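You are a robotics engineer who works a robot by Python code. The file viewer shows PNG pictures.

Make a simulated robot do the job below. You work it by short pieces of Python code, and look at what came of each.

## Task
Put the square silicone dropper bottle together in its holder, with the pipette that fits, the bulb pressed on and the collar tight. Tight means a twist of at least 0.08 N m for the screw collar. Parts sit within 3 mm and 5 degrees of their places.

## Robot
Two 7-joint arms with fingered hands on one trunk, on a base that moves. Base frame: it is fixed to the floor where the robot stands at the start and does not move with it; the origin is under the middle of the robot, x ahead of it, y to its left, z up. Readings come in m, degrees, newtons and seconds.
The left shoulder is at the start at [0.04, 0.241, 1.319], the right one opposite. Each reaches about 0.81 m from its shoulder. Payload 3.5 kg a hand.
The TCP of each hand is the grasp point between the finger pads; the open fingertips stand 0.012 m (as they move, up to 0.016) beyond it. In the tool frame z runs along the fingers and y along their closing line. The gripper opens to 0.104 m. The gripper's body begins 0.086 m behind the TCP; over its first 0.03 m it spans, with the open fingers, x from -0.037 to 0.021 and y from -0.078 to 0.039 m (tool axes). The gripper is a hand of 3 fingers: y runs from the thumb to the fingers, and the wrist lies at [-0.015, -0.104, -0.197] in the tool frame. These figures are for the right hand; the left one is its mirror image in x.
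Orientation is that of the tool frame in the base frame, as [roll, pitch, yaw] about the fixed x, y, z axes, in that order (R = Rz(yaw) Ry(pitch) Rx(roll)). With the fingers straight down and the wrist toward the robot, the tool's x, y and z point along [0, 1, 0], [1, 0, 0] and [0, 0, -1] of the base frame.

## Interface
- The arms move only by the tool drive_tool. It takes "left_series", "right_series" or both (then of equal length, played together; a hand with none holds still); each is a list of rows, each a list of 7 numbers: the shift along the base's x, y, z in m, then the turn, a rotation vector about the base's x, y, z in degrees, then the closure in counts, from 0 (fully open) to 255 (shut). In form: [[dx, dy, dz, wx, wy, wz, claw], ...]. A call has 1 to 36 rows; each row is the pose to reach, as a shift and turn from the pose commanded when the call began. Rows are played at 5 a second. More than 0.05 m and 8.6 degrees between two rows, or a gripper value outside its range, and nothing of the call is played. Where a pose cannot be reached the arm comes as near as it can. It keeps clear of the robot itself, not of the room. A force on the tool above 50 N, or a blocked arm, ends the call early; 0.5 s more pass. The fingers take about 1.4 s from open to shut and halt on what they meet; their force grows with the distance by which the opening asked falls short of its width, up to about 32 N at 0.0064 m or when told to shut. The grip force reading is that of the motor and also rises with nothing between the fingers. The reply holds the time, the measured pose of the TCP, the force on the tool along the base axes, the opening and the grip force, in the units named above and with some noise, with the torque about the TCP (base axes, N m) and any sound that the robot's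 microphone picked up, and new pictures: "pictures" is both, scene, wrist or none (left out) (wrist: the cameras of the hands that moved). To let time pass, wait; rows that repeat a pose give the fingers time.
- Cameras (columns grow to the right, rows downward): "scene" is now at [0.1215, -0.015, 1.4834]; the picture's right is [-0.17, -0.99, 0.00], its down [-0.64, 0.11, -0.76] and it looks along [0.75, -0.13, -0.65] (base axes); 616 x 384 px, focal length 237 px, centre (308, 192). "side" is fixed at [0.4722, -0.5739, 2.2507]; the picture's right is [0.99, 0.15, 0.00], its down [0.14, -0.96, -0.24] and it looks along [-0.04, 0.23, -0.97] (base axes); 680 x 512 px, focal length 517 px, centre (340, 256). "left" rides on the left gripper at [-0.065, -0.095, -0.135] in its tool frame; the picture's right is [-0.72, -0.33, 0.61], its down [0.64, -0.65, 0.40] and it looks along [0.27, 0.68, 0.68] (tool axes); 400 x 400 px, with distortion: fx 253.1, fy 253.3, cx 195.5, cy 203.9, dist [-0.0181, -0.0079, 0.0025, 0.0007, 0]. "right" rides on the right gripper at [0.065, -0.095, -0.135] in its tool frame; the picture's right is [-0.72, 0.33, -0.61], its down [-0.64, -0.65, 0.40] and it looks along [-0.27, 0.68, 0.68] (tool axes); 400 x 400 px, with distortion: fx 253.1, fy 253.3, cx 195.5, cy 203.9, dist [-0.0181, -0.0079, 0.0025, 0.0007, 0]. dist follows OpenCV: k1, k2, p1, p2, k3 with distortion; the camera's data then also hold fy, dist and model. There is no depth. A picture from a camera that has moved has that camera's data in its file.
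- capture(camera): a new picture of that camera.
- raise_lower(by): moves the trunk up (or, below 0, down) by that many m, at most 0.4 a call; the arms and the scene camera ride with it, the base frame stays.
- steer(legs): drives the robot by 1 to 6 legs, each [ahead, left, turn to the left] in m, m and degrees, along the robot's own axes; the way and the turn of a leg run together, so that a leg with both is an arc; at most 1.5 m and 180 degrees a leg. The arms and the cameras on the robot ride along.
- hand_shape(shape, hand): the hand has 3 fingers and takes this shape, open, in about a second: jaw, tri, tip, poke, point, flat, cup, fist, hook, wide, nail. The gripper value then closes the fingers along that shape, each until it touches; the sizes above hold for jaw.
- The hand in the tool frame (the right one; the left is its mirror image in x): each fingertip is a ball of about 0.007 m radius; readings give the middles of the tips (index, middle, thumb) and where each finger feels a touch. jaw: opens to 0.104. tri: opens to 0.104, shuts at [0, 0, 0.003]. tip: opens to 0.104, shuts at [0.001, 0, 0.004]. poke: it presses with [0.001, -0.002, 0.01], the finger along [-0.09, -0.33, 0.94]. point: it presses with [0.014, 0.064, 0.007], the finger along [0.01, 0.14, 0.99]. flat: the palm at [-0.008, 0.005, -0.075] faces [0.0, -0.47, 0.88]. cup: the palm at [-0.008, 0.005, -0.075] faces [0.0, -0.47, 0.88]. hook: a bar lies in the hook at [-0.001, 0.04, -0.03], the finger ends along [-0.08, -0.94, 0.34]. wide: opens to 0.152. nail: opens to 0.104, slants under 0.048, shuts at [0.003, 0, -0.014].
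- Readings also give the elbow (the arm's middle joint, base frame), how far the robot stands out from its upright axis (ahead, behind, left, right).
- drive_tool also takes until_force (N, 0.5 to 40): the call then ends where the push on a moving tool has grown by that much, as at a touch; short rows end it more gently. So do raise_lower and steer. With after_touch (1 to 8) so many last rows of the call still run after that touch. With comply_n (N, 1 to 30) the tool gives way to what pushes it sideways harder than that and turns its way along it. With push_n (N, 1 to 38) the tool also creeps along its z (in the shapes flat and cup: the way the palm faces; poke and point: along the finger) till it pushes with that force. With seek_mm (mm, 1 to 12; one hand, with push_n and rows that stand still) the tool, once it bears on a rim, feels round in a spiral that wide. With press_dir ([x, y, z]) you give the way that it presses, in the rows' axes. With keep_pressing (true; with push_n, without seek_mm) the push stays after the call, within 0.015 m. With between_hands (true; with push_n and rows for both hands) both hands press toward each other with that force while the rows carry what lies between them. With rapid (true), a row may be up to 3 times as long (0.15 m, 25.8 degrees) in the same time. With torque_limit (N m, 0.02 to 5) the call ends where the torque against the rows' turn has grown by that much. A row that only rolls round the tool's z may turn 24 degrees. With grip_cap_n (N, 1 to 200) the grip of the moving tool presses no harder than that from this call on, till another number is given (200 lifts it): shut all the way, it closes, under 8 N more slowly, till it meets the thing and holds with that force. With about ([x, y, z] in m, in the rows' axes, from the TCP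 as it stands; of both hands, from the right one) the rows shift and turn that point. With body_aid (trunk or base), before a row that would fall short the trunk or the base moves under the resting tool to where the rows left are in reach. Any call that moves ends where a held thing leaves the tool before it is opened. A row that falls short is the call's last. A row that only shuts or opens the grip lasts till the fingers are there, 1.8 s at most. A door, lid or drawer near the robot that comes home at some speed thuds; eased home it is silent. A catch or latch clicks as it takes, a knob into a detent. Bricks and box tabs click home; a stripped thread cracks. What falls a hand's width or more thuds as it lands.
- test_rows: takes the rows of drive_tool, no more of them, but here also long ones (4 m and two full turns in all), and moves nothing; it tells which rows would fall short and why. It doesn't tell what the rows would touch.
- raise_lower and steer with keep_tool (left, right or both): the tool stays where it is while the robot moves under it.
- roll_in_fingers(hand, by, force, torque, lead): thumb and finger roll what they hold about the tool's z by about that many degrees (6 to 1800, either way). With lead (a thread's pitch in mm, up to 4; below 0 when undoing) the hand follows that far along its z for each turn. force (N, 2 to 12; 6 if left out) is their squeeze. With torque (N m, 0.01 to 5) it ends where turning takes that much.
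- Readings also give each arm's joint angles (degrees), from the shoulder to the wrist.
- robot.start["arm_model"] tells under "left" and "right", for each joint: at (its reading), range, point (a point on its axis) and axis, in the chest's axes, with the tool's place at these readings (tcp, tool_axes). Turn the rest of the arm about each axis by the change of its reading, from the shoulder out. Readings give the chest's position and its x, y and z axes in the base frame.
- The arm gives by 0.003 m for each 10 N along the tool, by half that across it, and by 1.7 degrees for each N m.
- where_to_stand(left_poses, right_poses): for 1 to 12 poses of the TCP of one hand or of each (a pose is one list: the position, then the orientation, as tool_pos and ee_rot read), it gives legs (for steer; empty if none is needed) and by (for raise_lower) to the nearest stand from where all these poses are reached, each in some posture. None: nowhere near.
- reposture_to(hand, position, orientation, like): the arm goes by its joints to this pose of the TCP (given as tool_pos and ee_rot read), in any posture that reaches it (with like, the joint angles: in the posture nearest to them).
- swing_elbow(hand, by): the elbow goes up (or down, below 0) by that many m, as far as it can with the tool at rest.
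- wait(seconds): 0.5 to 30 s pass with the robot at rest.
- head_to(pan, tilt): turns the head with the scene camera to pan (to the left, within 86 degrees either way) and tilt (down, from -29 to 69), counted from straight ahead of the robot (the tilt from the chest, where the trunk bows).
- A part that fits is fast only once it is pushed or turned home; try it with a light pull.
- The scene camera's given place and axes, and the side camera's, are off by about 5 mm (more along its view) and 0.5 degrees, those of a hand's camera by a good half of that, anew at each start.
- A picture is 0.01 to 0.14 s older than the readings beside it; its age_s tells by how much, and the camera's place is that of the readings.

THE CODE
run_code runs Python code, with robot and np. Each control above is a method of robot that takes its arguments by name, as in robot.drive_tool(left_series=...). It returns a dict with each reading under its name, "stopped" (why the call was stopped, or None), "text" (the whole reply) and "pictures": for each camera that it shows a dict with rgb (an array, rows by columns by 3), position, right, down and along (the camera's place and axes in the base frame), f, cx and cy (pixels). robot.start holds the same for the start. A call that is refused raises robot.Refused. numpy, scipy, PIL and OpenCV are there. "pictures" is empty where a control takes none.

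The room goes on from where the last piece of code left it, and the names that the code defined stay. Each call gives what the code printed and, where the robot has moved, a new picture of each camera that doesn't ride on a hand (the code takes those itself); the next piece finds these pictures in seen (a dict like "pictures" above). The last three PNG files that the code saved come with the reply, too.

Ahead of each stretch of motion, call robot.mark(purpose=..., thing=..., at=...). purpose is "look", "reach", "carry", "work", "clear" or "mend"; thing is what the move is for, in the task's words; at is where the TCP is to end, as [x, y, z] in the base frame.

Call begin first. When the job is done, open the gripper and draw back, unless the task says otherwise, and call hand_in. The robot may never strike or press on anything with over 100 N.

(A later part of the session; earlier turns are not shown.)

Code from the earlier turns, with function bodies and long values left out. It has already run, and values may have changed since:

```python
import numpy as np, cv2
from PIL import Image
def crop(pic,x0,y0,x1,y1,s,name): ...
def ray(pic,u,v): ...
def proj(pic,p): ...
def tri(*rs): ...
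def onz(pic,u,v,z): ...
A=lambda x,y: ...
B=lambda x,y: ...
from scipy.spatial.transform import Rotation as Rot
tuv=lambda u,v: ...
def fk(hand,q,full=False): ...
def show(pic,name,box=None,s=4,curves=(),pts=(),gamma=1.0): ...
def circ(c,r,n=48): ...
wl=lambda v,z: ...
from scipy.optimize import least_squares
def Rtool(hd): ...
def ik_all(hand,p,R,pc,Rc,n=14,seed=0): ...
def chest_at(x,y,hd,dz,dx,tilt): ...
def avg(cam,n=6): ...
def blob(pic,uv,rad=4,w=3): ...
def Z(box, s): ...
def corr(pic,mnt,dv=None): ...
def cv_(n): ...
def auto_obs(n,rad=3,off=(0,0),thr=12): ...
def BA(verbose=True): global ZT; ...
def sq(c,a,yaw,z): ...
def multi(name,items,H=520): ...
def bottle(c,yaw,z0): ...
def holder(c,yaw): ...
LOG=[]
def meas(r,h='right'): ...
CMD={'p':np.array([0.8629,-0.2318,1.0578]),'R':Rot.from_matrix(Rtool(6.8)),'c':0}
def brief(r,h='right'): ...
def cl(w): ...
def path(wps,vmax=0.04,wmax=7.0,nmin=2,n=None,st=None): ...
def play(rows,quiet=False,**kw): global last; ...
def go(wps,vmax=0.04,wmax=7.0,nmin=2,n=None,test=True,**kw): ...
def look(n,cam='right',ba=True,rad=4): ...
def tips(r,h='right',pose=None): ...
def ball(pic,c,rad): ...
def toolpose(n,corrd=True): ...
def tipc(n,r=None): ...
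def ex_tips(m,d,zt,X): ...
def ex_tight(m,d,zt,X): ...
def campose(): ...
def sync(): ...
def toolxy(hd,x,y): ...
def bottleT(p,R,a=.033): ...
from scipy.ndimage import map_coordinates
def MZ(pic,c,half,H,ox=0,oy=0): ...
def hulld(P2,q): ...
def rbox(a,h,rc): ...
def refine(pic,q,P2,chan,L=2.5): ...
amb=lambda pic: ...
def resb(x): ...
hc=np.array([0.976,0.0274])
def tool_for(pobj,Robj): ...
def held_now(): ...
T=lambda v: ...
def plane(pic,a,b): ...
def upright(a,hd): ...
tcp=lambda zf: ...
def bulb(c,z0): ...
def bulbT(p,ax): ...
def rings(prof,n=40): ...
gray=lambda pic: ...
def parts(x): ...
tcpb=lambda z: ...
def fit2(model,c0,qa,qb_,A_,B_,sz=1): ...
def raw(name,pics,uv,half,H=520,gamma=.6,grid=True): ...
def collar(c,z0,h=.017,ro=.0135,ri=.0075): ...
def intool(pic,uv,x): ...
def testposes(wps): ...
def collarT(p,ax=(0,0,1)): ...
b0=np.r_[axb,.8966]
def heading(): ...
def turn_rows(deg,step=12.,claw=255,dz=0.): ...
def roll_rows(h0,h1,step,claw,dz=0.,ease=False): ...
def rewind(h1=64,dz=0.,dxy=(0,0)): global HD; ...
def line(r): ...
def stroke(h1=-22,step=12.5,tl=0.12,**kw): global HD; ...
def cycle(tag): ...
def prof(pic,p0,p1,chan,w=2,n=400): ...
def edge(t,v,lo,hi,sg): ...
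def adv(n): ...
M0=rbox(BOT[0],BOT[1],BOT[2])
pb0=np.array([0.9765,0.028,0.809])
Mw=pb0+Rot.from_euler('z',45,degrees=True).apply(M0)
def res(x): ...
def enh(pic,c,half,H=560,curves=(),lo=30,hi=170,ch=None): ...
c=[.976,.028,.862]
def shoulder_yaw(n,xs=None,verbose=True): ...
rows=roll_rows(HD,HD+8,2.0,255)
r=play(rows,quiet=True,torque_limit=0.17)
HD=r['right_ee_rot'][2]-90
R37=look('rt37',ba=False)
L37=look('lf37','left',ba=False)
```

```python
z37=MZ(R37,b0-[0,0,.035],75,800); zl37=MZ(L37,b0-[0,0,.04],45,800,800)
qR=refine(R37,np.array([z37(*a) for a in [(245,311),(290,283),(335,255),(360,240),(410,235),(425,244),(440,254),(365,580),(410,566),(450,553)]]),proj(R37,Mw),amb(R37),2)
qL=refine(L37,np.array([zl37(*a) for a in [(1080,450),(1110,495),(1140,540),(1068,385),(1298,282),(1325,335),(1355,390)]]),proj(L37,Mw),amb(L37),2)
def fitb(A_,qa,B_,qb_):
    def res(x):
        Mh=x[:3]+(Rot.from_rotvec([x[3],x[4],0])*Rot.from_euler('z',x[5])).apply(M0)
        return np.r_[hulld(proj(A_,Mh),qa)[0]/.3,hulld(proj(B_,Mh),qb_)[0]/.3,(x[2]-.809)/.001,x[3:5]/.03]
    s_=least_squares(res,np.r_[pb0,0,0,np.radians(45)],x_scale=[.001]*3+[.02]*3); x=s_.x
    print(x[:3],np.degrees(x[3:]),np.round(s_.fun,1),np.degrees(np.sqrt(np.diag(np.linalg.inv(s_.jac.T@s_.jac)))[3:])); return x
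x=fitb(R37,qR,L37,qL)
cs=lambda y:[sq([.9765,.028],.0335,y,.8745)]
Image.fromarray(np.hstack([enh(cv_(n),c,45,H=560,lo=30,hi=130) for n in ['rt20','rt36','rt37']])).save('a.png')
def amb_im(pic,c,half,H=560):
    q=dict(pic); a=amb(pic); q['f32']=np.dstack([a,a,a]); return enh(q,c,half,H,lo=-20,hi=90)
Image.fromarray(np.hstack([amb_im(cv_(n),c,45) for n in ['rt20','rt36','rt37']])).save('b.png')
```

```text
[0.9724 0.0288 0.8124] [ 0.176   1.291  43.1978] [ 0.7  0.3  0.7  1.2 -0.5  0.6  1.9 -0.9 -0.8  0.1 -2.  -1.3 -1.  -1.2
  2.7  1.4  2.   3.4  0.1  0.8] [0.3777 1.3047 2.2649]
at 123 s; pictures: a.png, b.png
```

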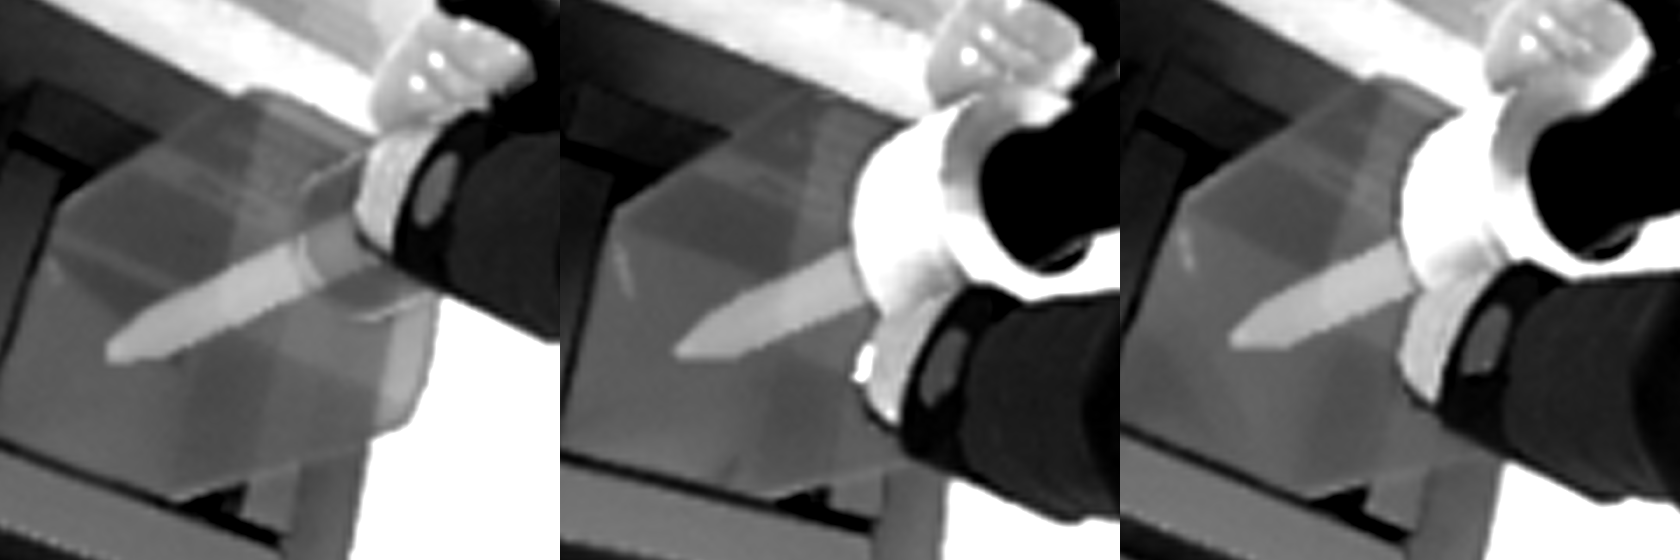

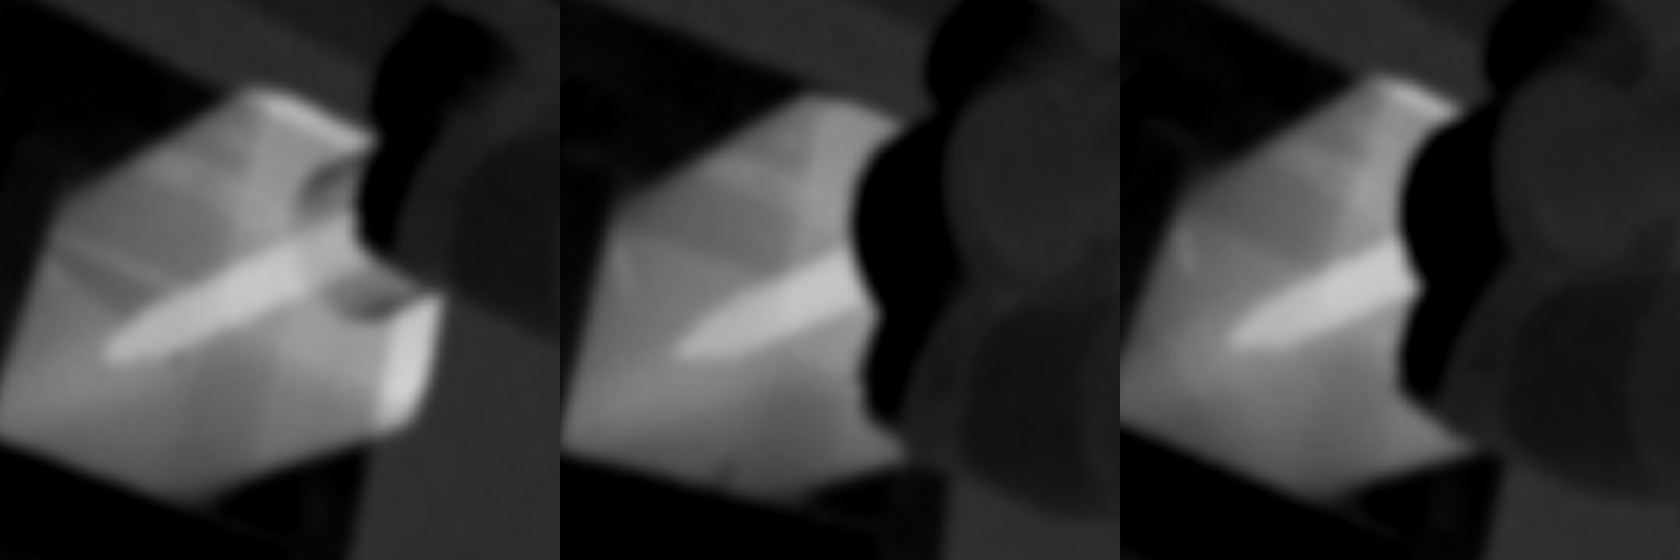

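```python
r=robot.wait(seconds=0.5); last=r; line(r); print(r['right_mean force'])
```

```text
{'clock': 123.6, 'tool_pos': [0.9763, 0.0286, 0.896], 'ee_rot': [179.7, 0.2, 123.8], 'force': [-1.2, 0.2, -0.2], 'ft_torque': [-0.01, 0.0, 0.05], 'gripper_width': 0.0202, 'finger_force': 8.9} [] None [[0.006, 0.0122, 0.0024], [-0.0063, 0.0109, 0.0043], [0.0009, -0.0133, 0.0027]]
[-0.09, 0.25, 0.08]
at 124 s; pictures: scene, side
```

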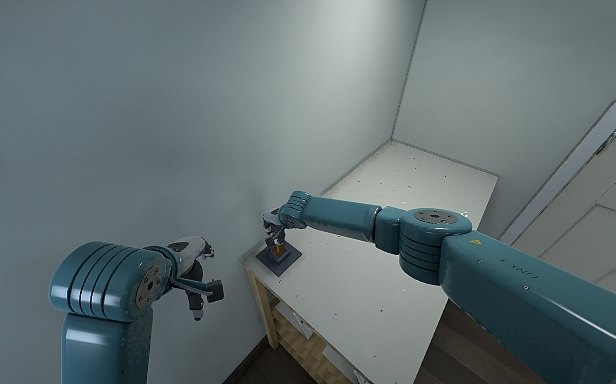

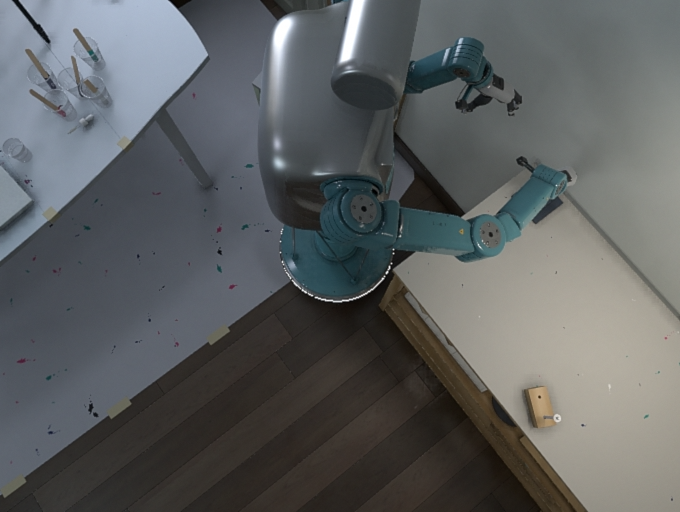

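```python
rows=roll_rows(HD,HD+6,2.0,255)
r=play(rows,quiet=True,torque_limit=0.09); line(r); HD=r['right_ee_rot'][2]-90; print(r['right_fingertips'])
R38=look('rt38',ba=False); L38=look('lf38','left',ba=False)
shoulder_yaw('lf38')
Image.fromarray(np.hstack([enh(cv_(n),c,20,lo=40,hi=130) for n in ['lf36','lf37','lf38']])).save('a.png')
multi('b.png',[(R38,b0-[0,0,.035],75,[],.7),(L38,b0-[0,0,.04],45,[],.7)],H=800)
```

```text
meas-cmd mm [-0.9 -1.1  0.8] deg [ 0.01  0.14 -0.6 ] cmd [0.977  0.0302 0.8954]
{'clock': 124.4, 'tool_pos': [0.9761, 0.0291, 0.8962], 'ee_rot': [179.5, -0.1, 129.6], 'force': [0.0, -0.1, -0.3], 'ft_torque': [0.0, 0.02, 0.03], 'gripper_width': 0.0209, 'finger_force': 6.6} [] None [[0.0062, 0.0118, 0.0035], [-0.0065, 0.0113, 0.0027], [0.001, -0.0128, 0.003]]
[[0.0098, 0.0165, 0.0022], [-0.009, 0.0149, 0.0034], [0.0011, -0.0188, 0.0031]]
rt38 specks 2
lf38 specks 2
lf38 twist deg 3.1 offset mm 14.8 rms 0.4
at 124 s; pictures: scene, side, a.png, b.png
```

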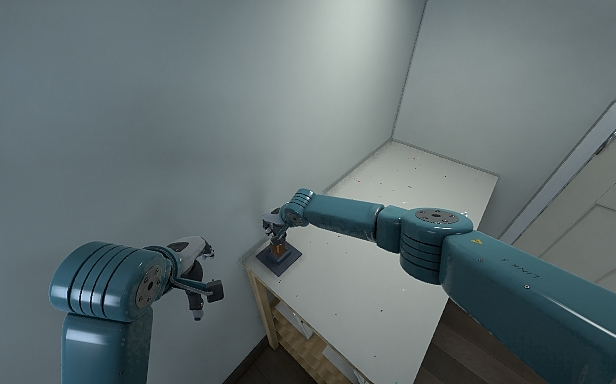

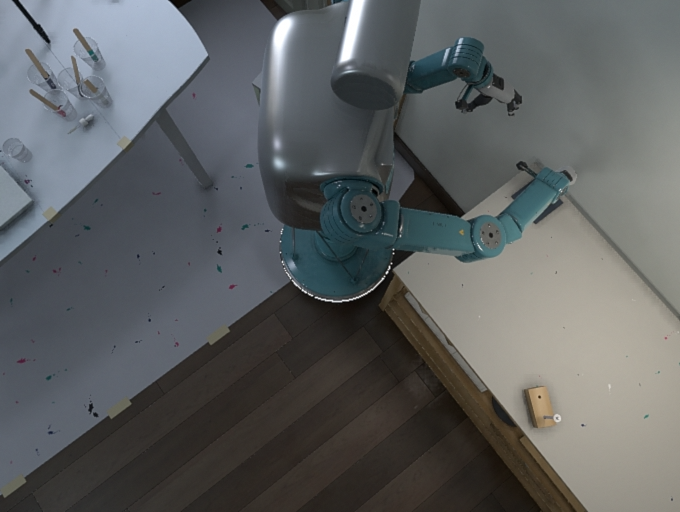

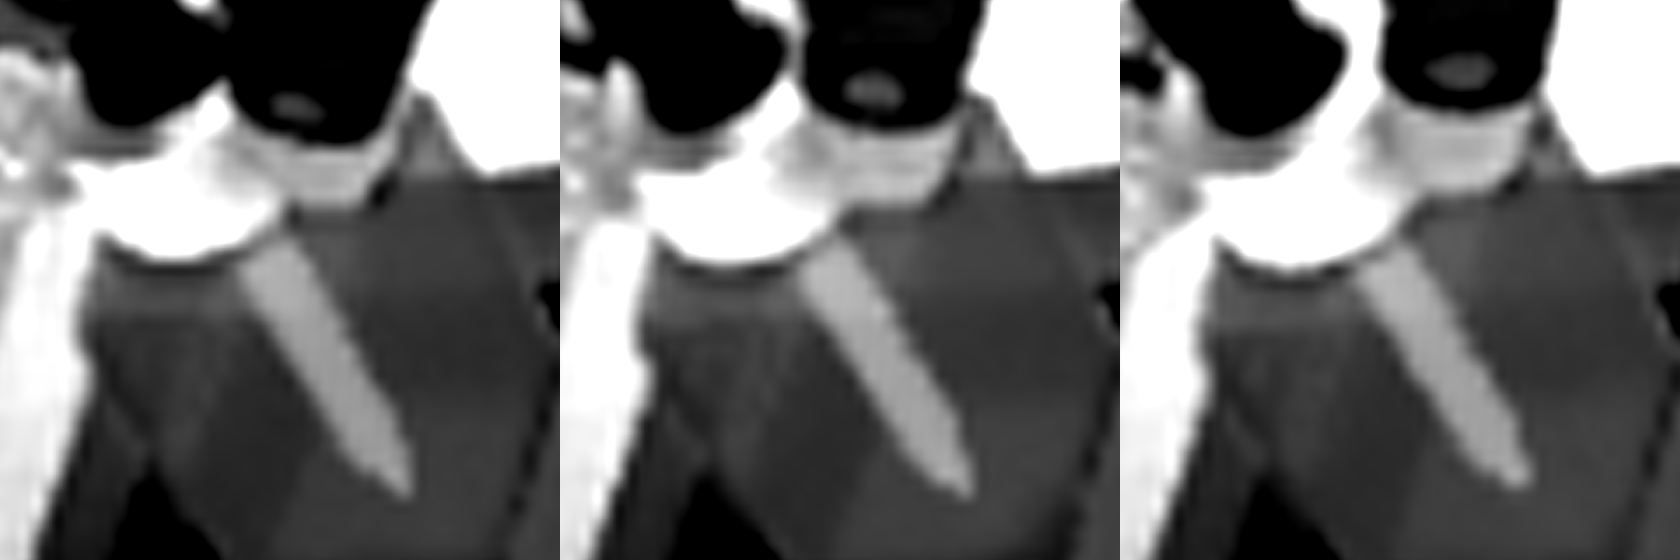

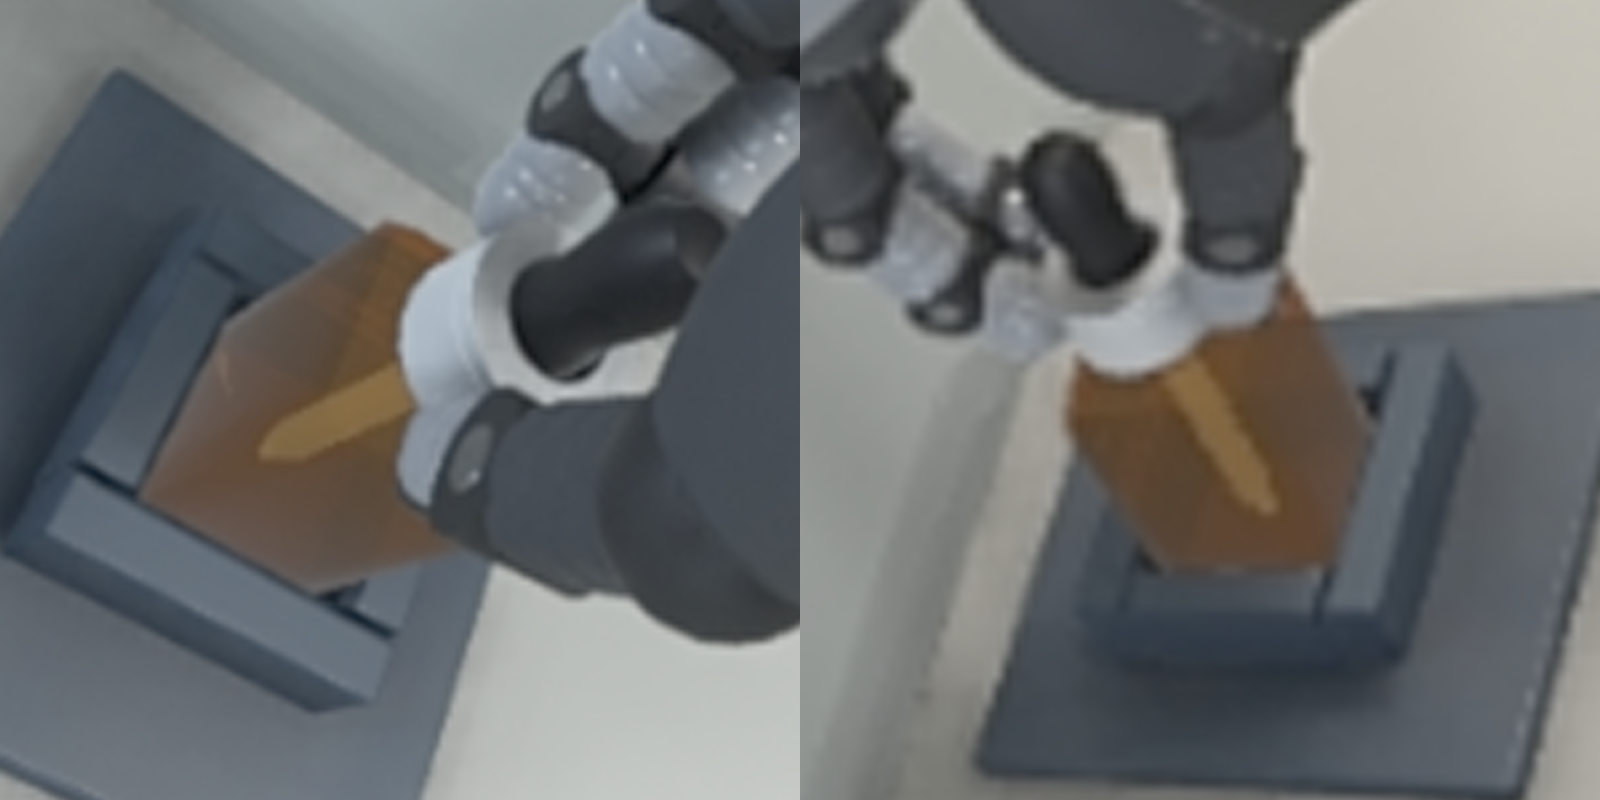

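```python
tz=[]
for i in range(3):
    r=robot.wait(seconds=0.5); last=r; tz.append(r['right_ft_torque']+r['left_ft_torque'])
print(np.array(tz))
print([(x[2]['clock'],x[2]['right_ft_torque'][2]) for x in LOG])
```

```text
[[-0.01  0.02 -0.02  0.02  0.03 -0.01]
 [-0.04 -0.01 -0.01  0.   -0.01  0.01]
 [ 0.01  0.01 -0.03  0.03 -0.02  0.01]]
[(4.2, -0.02), (7.2, -0.01), (10.3, -0.01), (11.3, 0.0), (13.4, 0.01), (16.0, 0.02), (19.9, 0.02), (21.2, -0.03), (23.0, -0.01), (24.5, 0.0), (29.0, -0.05), (33.0, 0.0), (35.3, 0.0), (37.4, -0.04), (40.2, -0.03), (43.1, 0.03), (46.3, -0.01), (47.2, 0.01), (48.3, 0.01), (48.7, -0.03), (55.4, -0.01), (58.1, -0.01), (61.1, 0.02), (66.0, -0.02), (69.9, 0.03), (73.7, 0.01), (75.5, 0.01), (77.5, 0.01), (81.2, -0.02), (83.1, 0.02), (87.1, -0.03), (89.1, 0.03), (93.4, 0.02), (95.2, 0.01), (99.0, 0.03), (101.7, 0.05), (105.4, 0.04), (108.3, 0.03), (112.1, -0.02), (115.2, 0.01), (118.8, -0.03), (121.3, 0.12), (123.1, 0.07), (124.4, 0.03)]
at 126 s; pictures: scene, side
```

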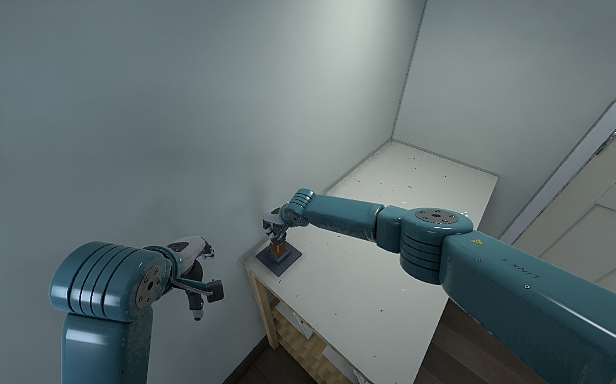

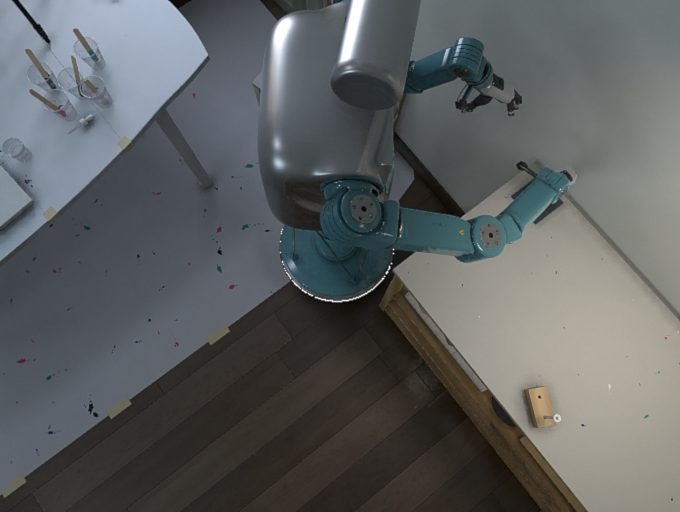

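```python
sync(); p0=CMD['p'].copy()
robot.mark(purpose='clear',thing='square dropper bottle',at=[0.88,-0.06,1.01])
CMD['c']=cl(0.046)
rows=path([([p0[0],p0[1],0.93],None,cl(0.05)),([p0[0]-.008,p0[1]-.008,0.965],37,cl(0.056)),([0.88,-0.06,1.01],30,0)],vmax=0.03)
rows=np.vstack([[0,0,0,0,0,0,cl(0.046)],rows])
print(robot.test_rows(right_series=rows.tolist())['text'].split('\n')[0])
r=play(rows)
R39=look('rt39',ba=False); L39=look('lf39','left',ba=False); S39=look('sd39','side',ba=False); C39=look('sc39','scene',ba=False)
ax=np.array([.9762,.028])
cu=[sq(ax,.0335,45.7,.8745),circ([*ax,.884],.0135),circ([*ax,.9012],.0135),circ([*ax,.9215],.0072),sq(hc,.059,45.7,.828),sq(hc,.108,45.7,.808)]
items=[(R39,[*ax,.868],52,cu,.7),(L39,[*ax,.868],45,cu,.7),(S39,[*ax,.868],26,cu,.7)]
multi('a.png',items+[(a,b,c_,[],g_) for a,b,c_,_,g_ in items],H=560)
Image.fromarray(np.hstack([enh(cv_(n),c,20,lo=40,hi=130) for n in ['lf6','lf24','lf39']])).save('b.png')
show(S39,'c.png',(380,150,680,450),3)
adv('lf39')
```

```text
sync d mm [ 1.3 -0.5  0.3] [ 0.02  0.22 -0.65] -> [0.9783 0.0297 0.8957] [179.55  -0.15 129.55]
every row is in reach
clock: 129.5
right_tool_pos: [0.8787, -0.0623, 1.0103]
right_ee_rot: [179.9, 0.0, 120.2]
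right_force: [-0.4, 0.2, -0.5]
right_ft_torque: [0.01, 0.0, 0.0]
right_gripper_width: 0.097
right_finger_force: 0.0
right_shape: tri
right_fingertips: [[0.0097, 0.0574, 0.0031], [-0.0091, 0.0592, 0.0047], [0.0, -0.0595, 0.002]]
right_joint angles: [73.3, 35.6, -87.0, 107.4, 41.8, -63.6, 56.6]
right_elbow: [0.7144, -0.3959, 1.2341]
right joints allow a turn about the tool's z of: [160.0, -140.0]
meas-cmd mm [-1.3 -2.3  0.3] deg [ 0.05 -0.09  0.2 ] cmd [ 0.88 -0.06  1.01]
rt39 specks 6
lf39 specks 3
sd39 specks 17
sc39 specks 8
c.png box 380 150 680 450 s 3
lf39 [ 7.86 26.99 37.13] hole-top mm 40.05 skirt-top mm 61.27
at 132 s; pictures: scene, side, a.png, b.png, c.png
```

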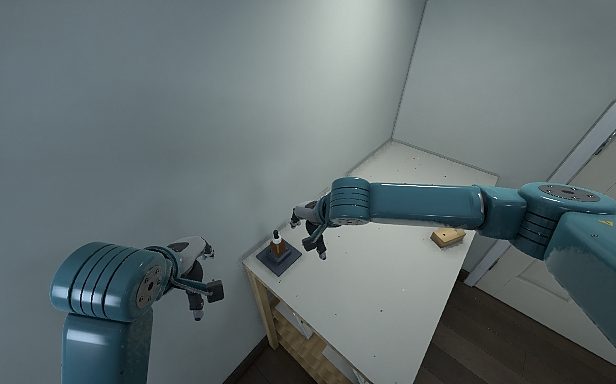

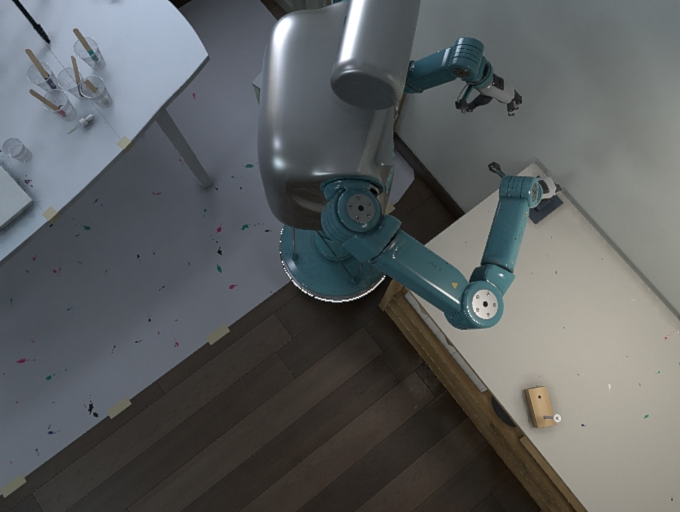

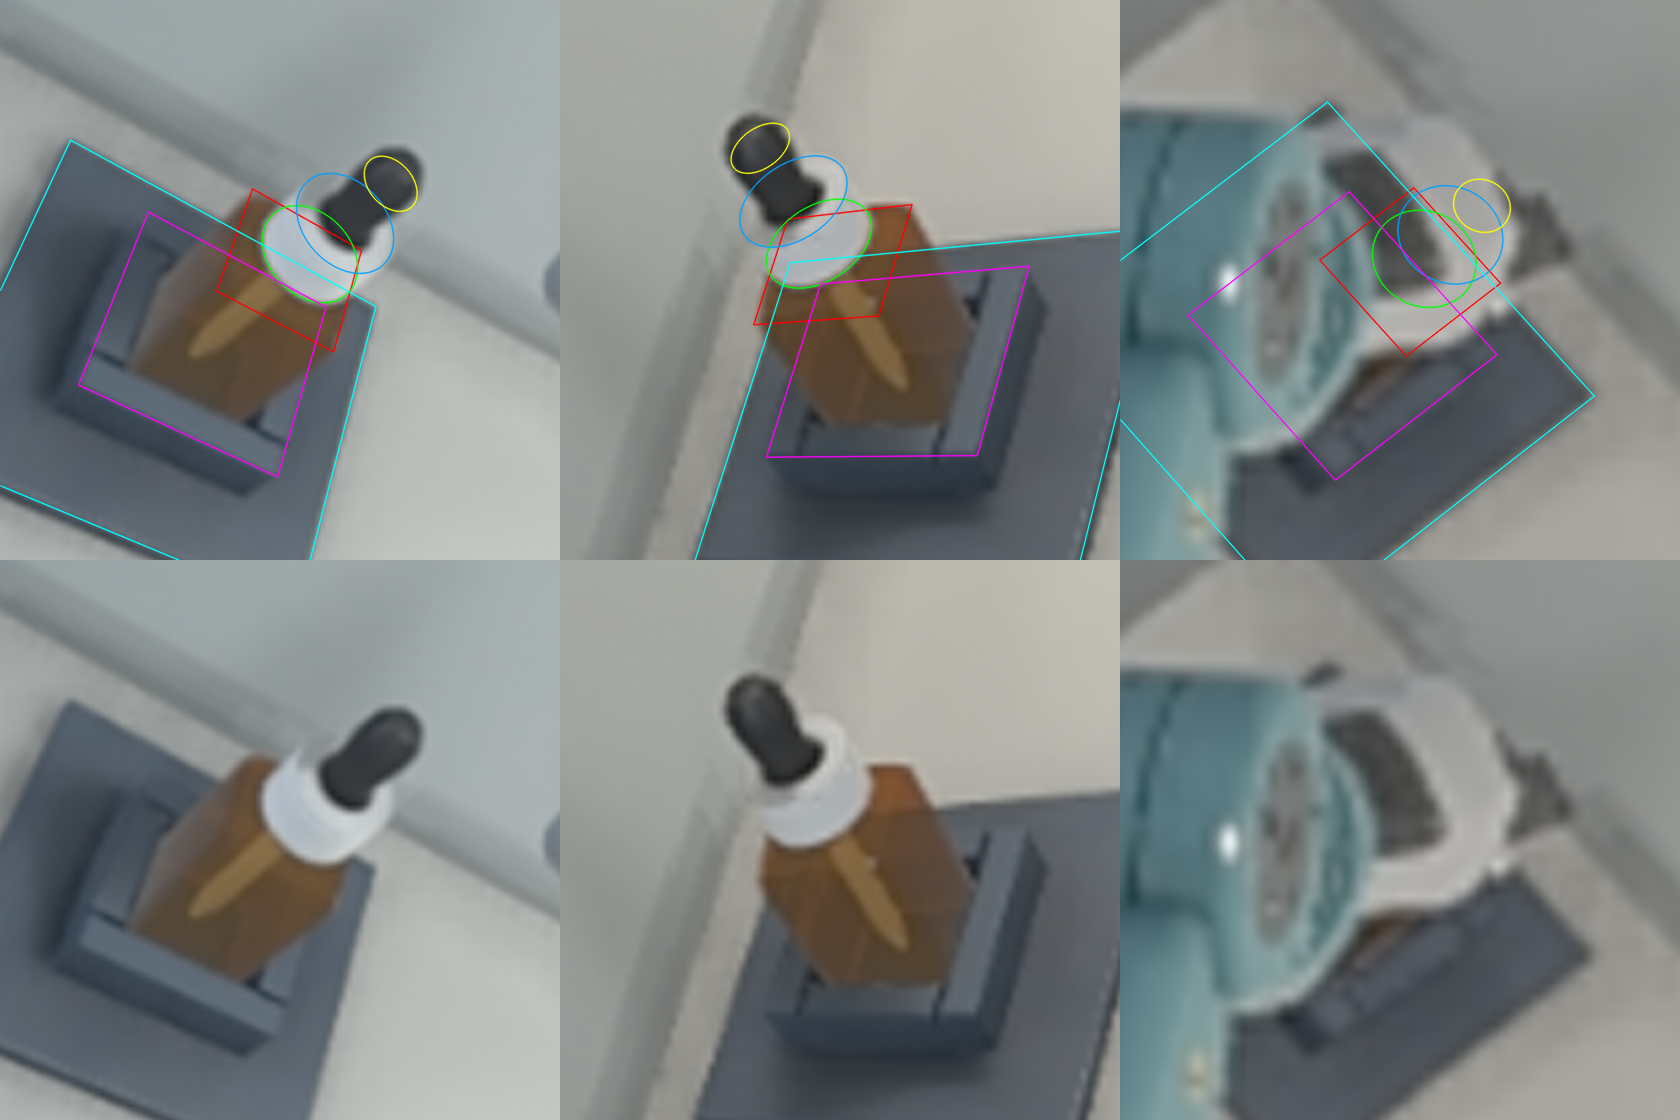

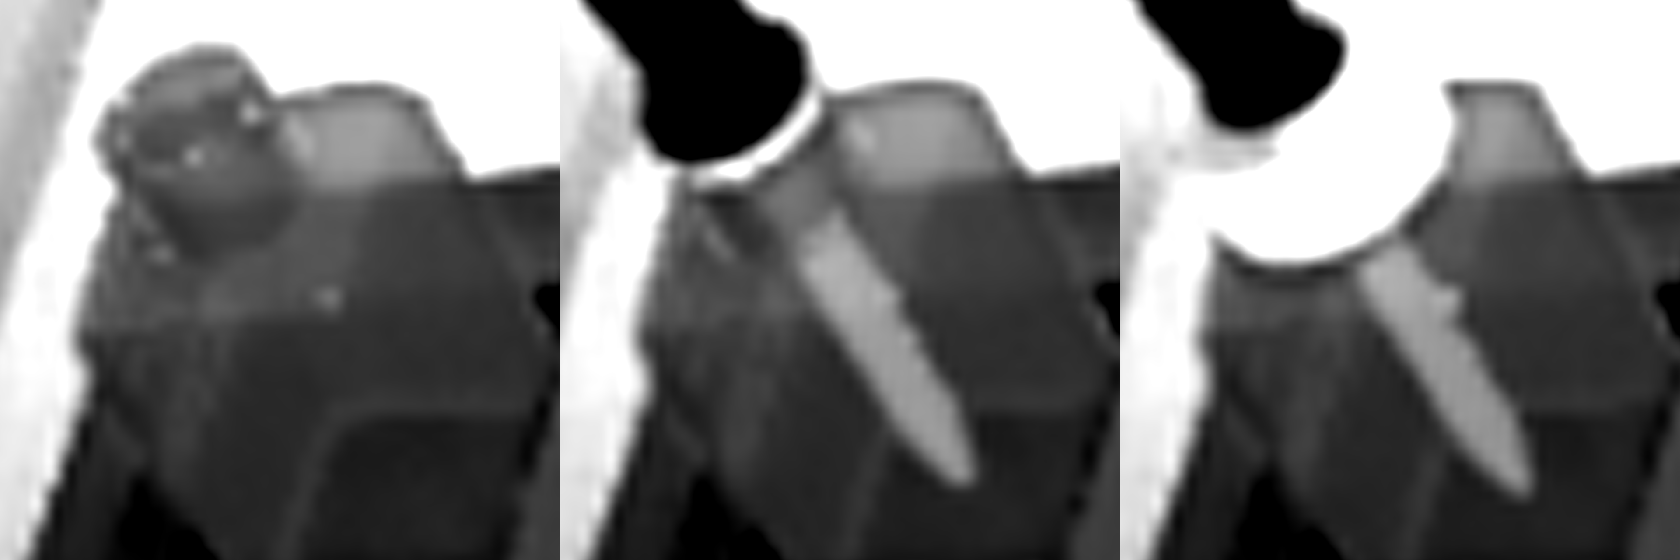

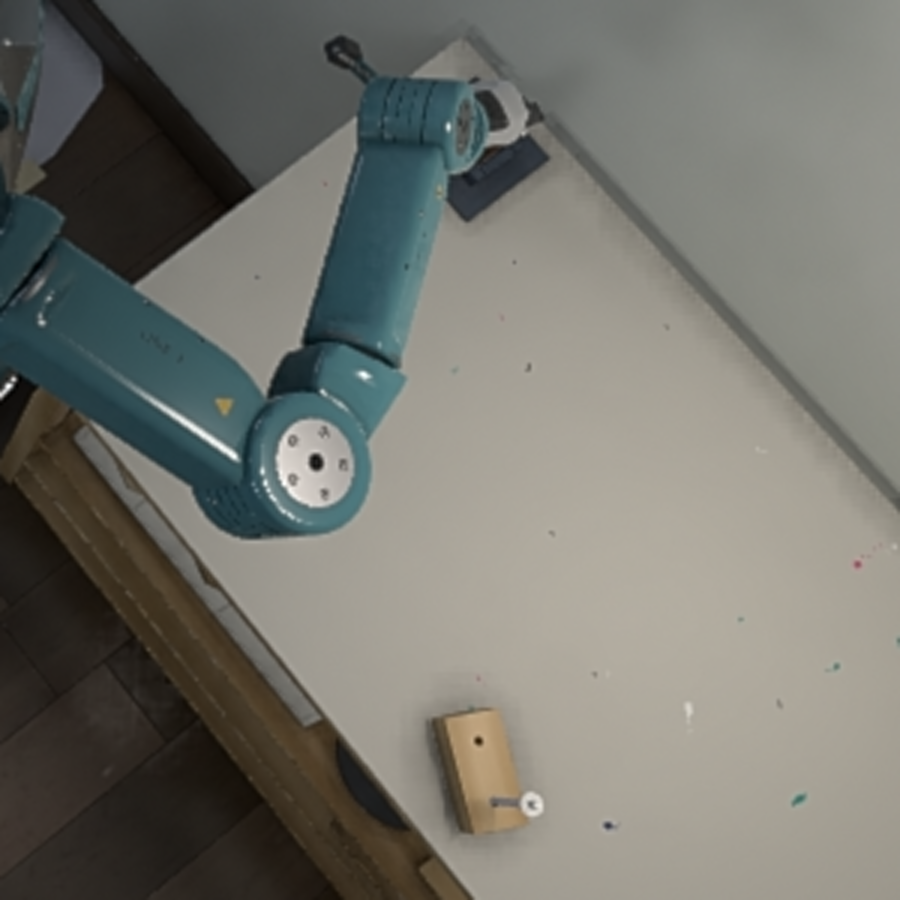

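Request:
hand_in()

```text
Handed in.
```

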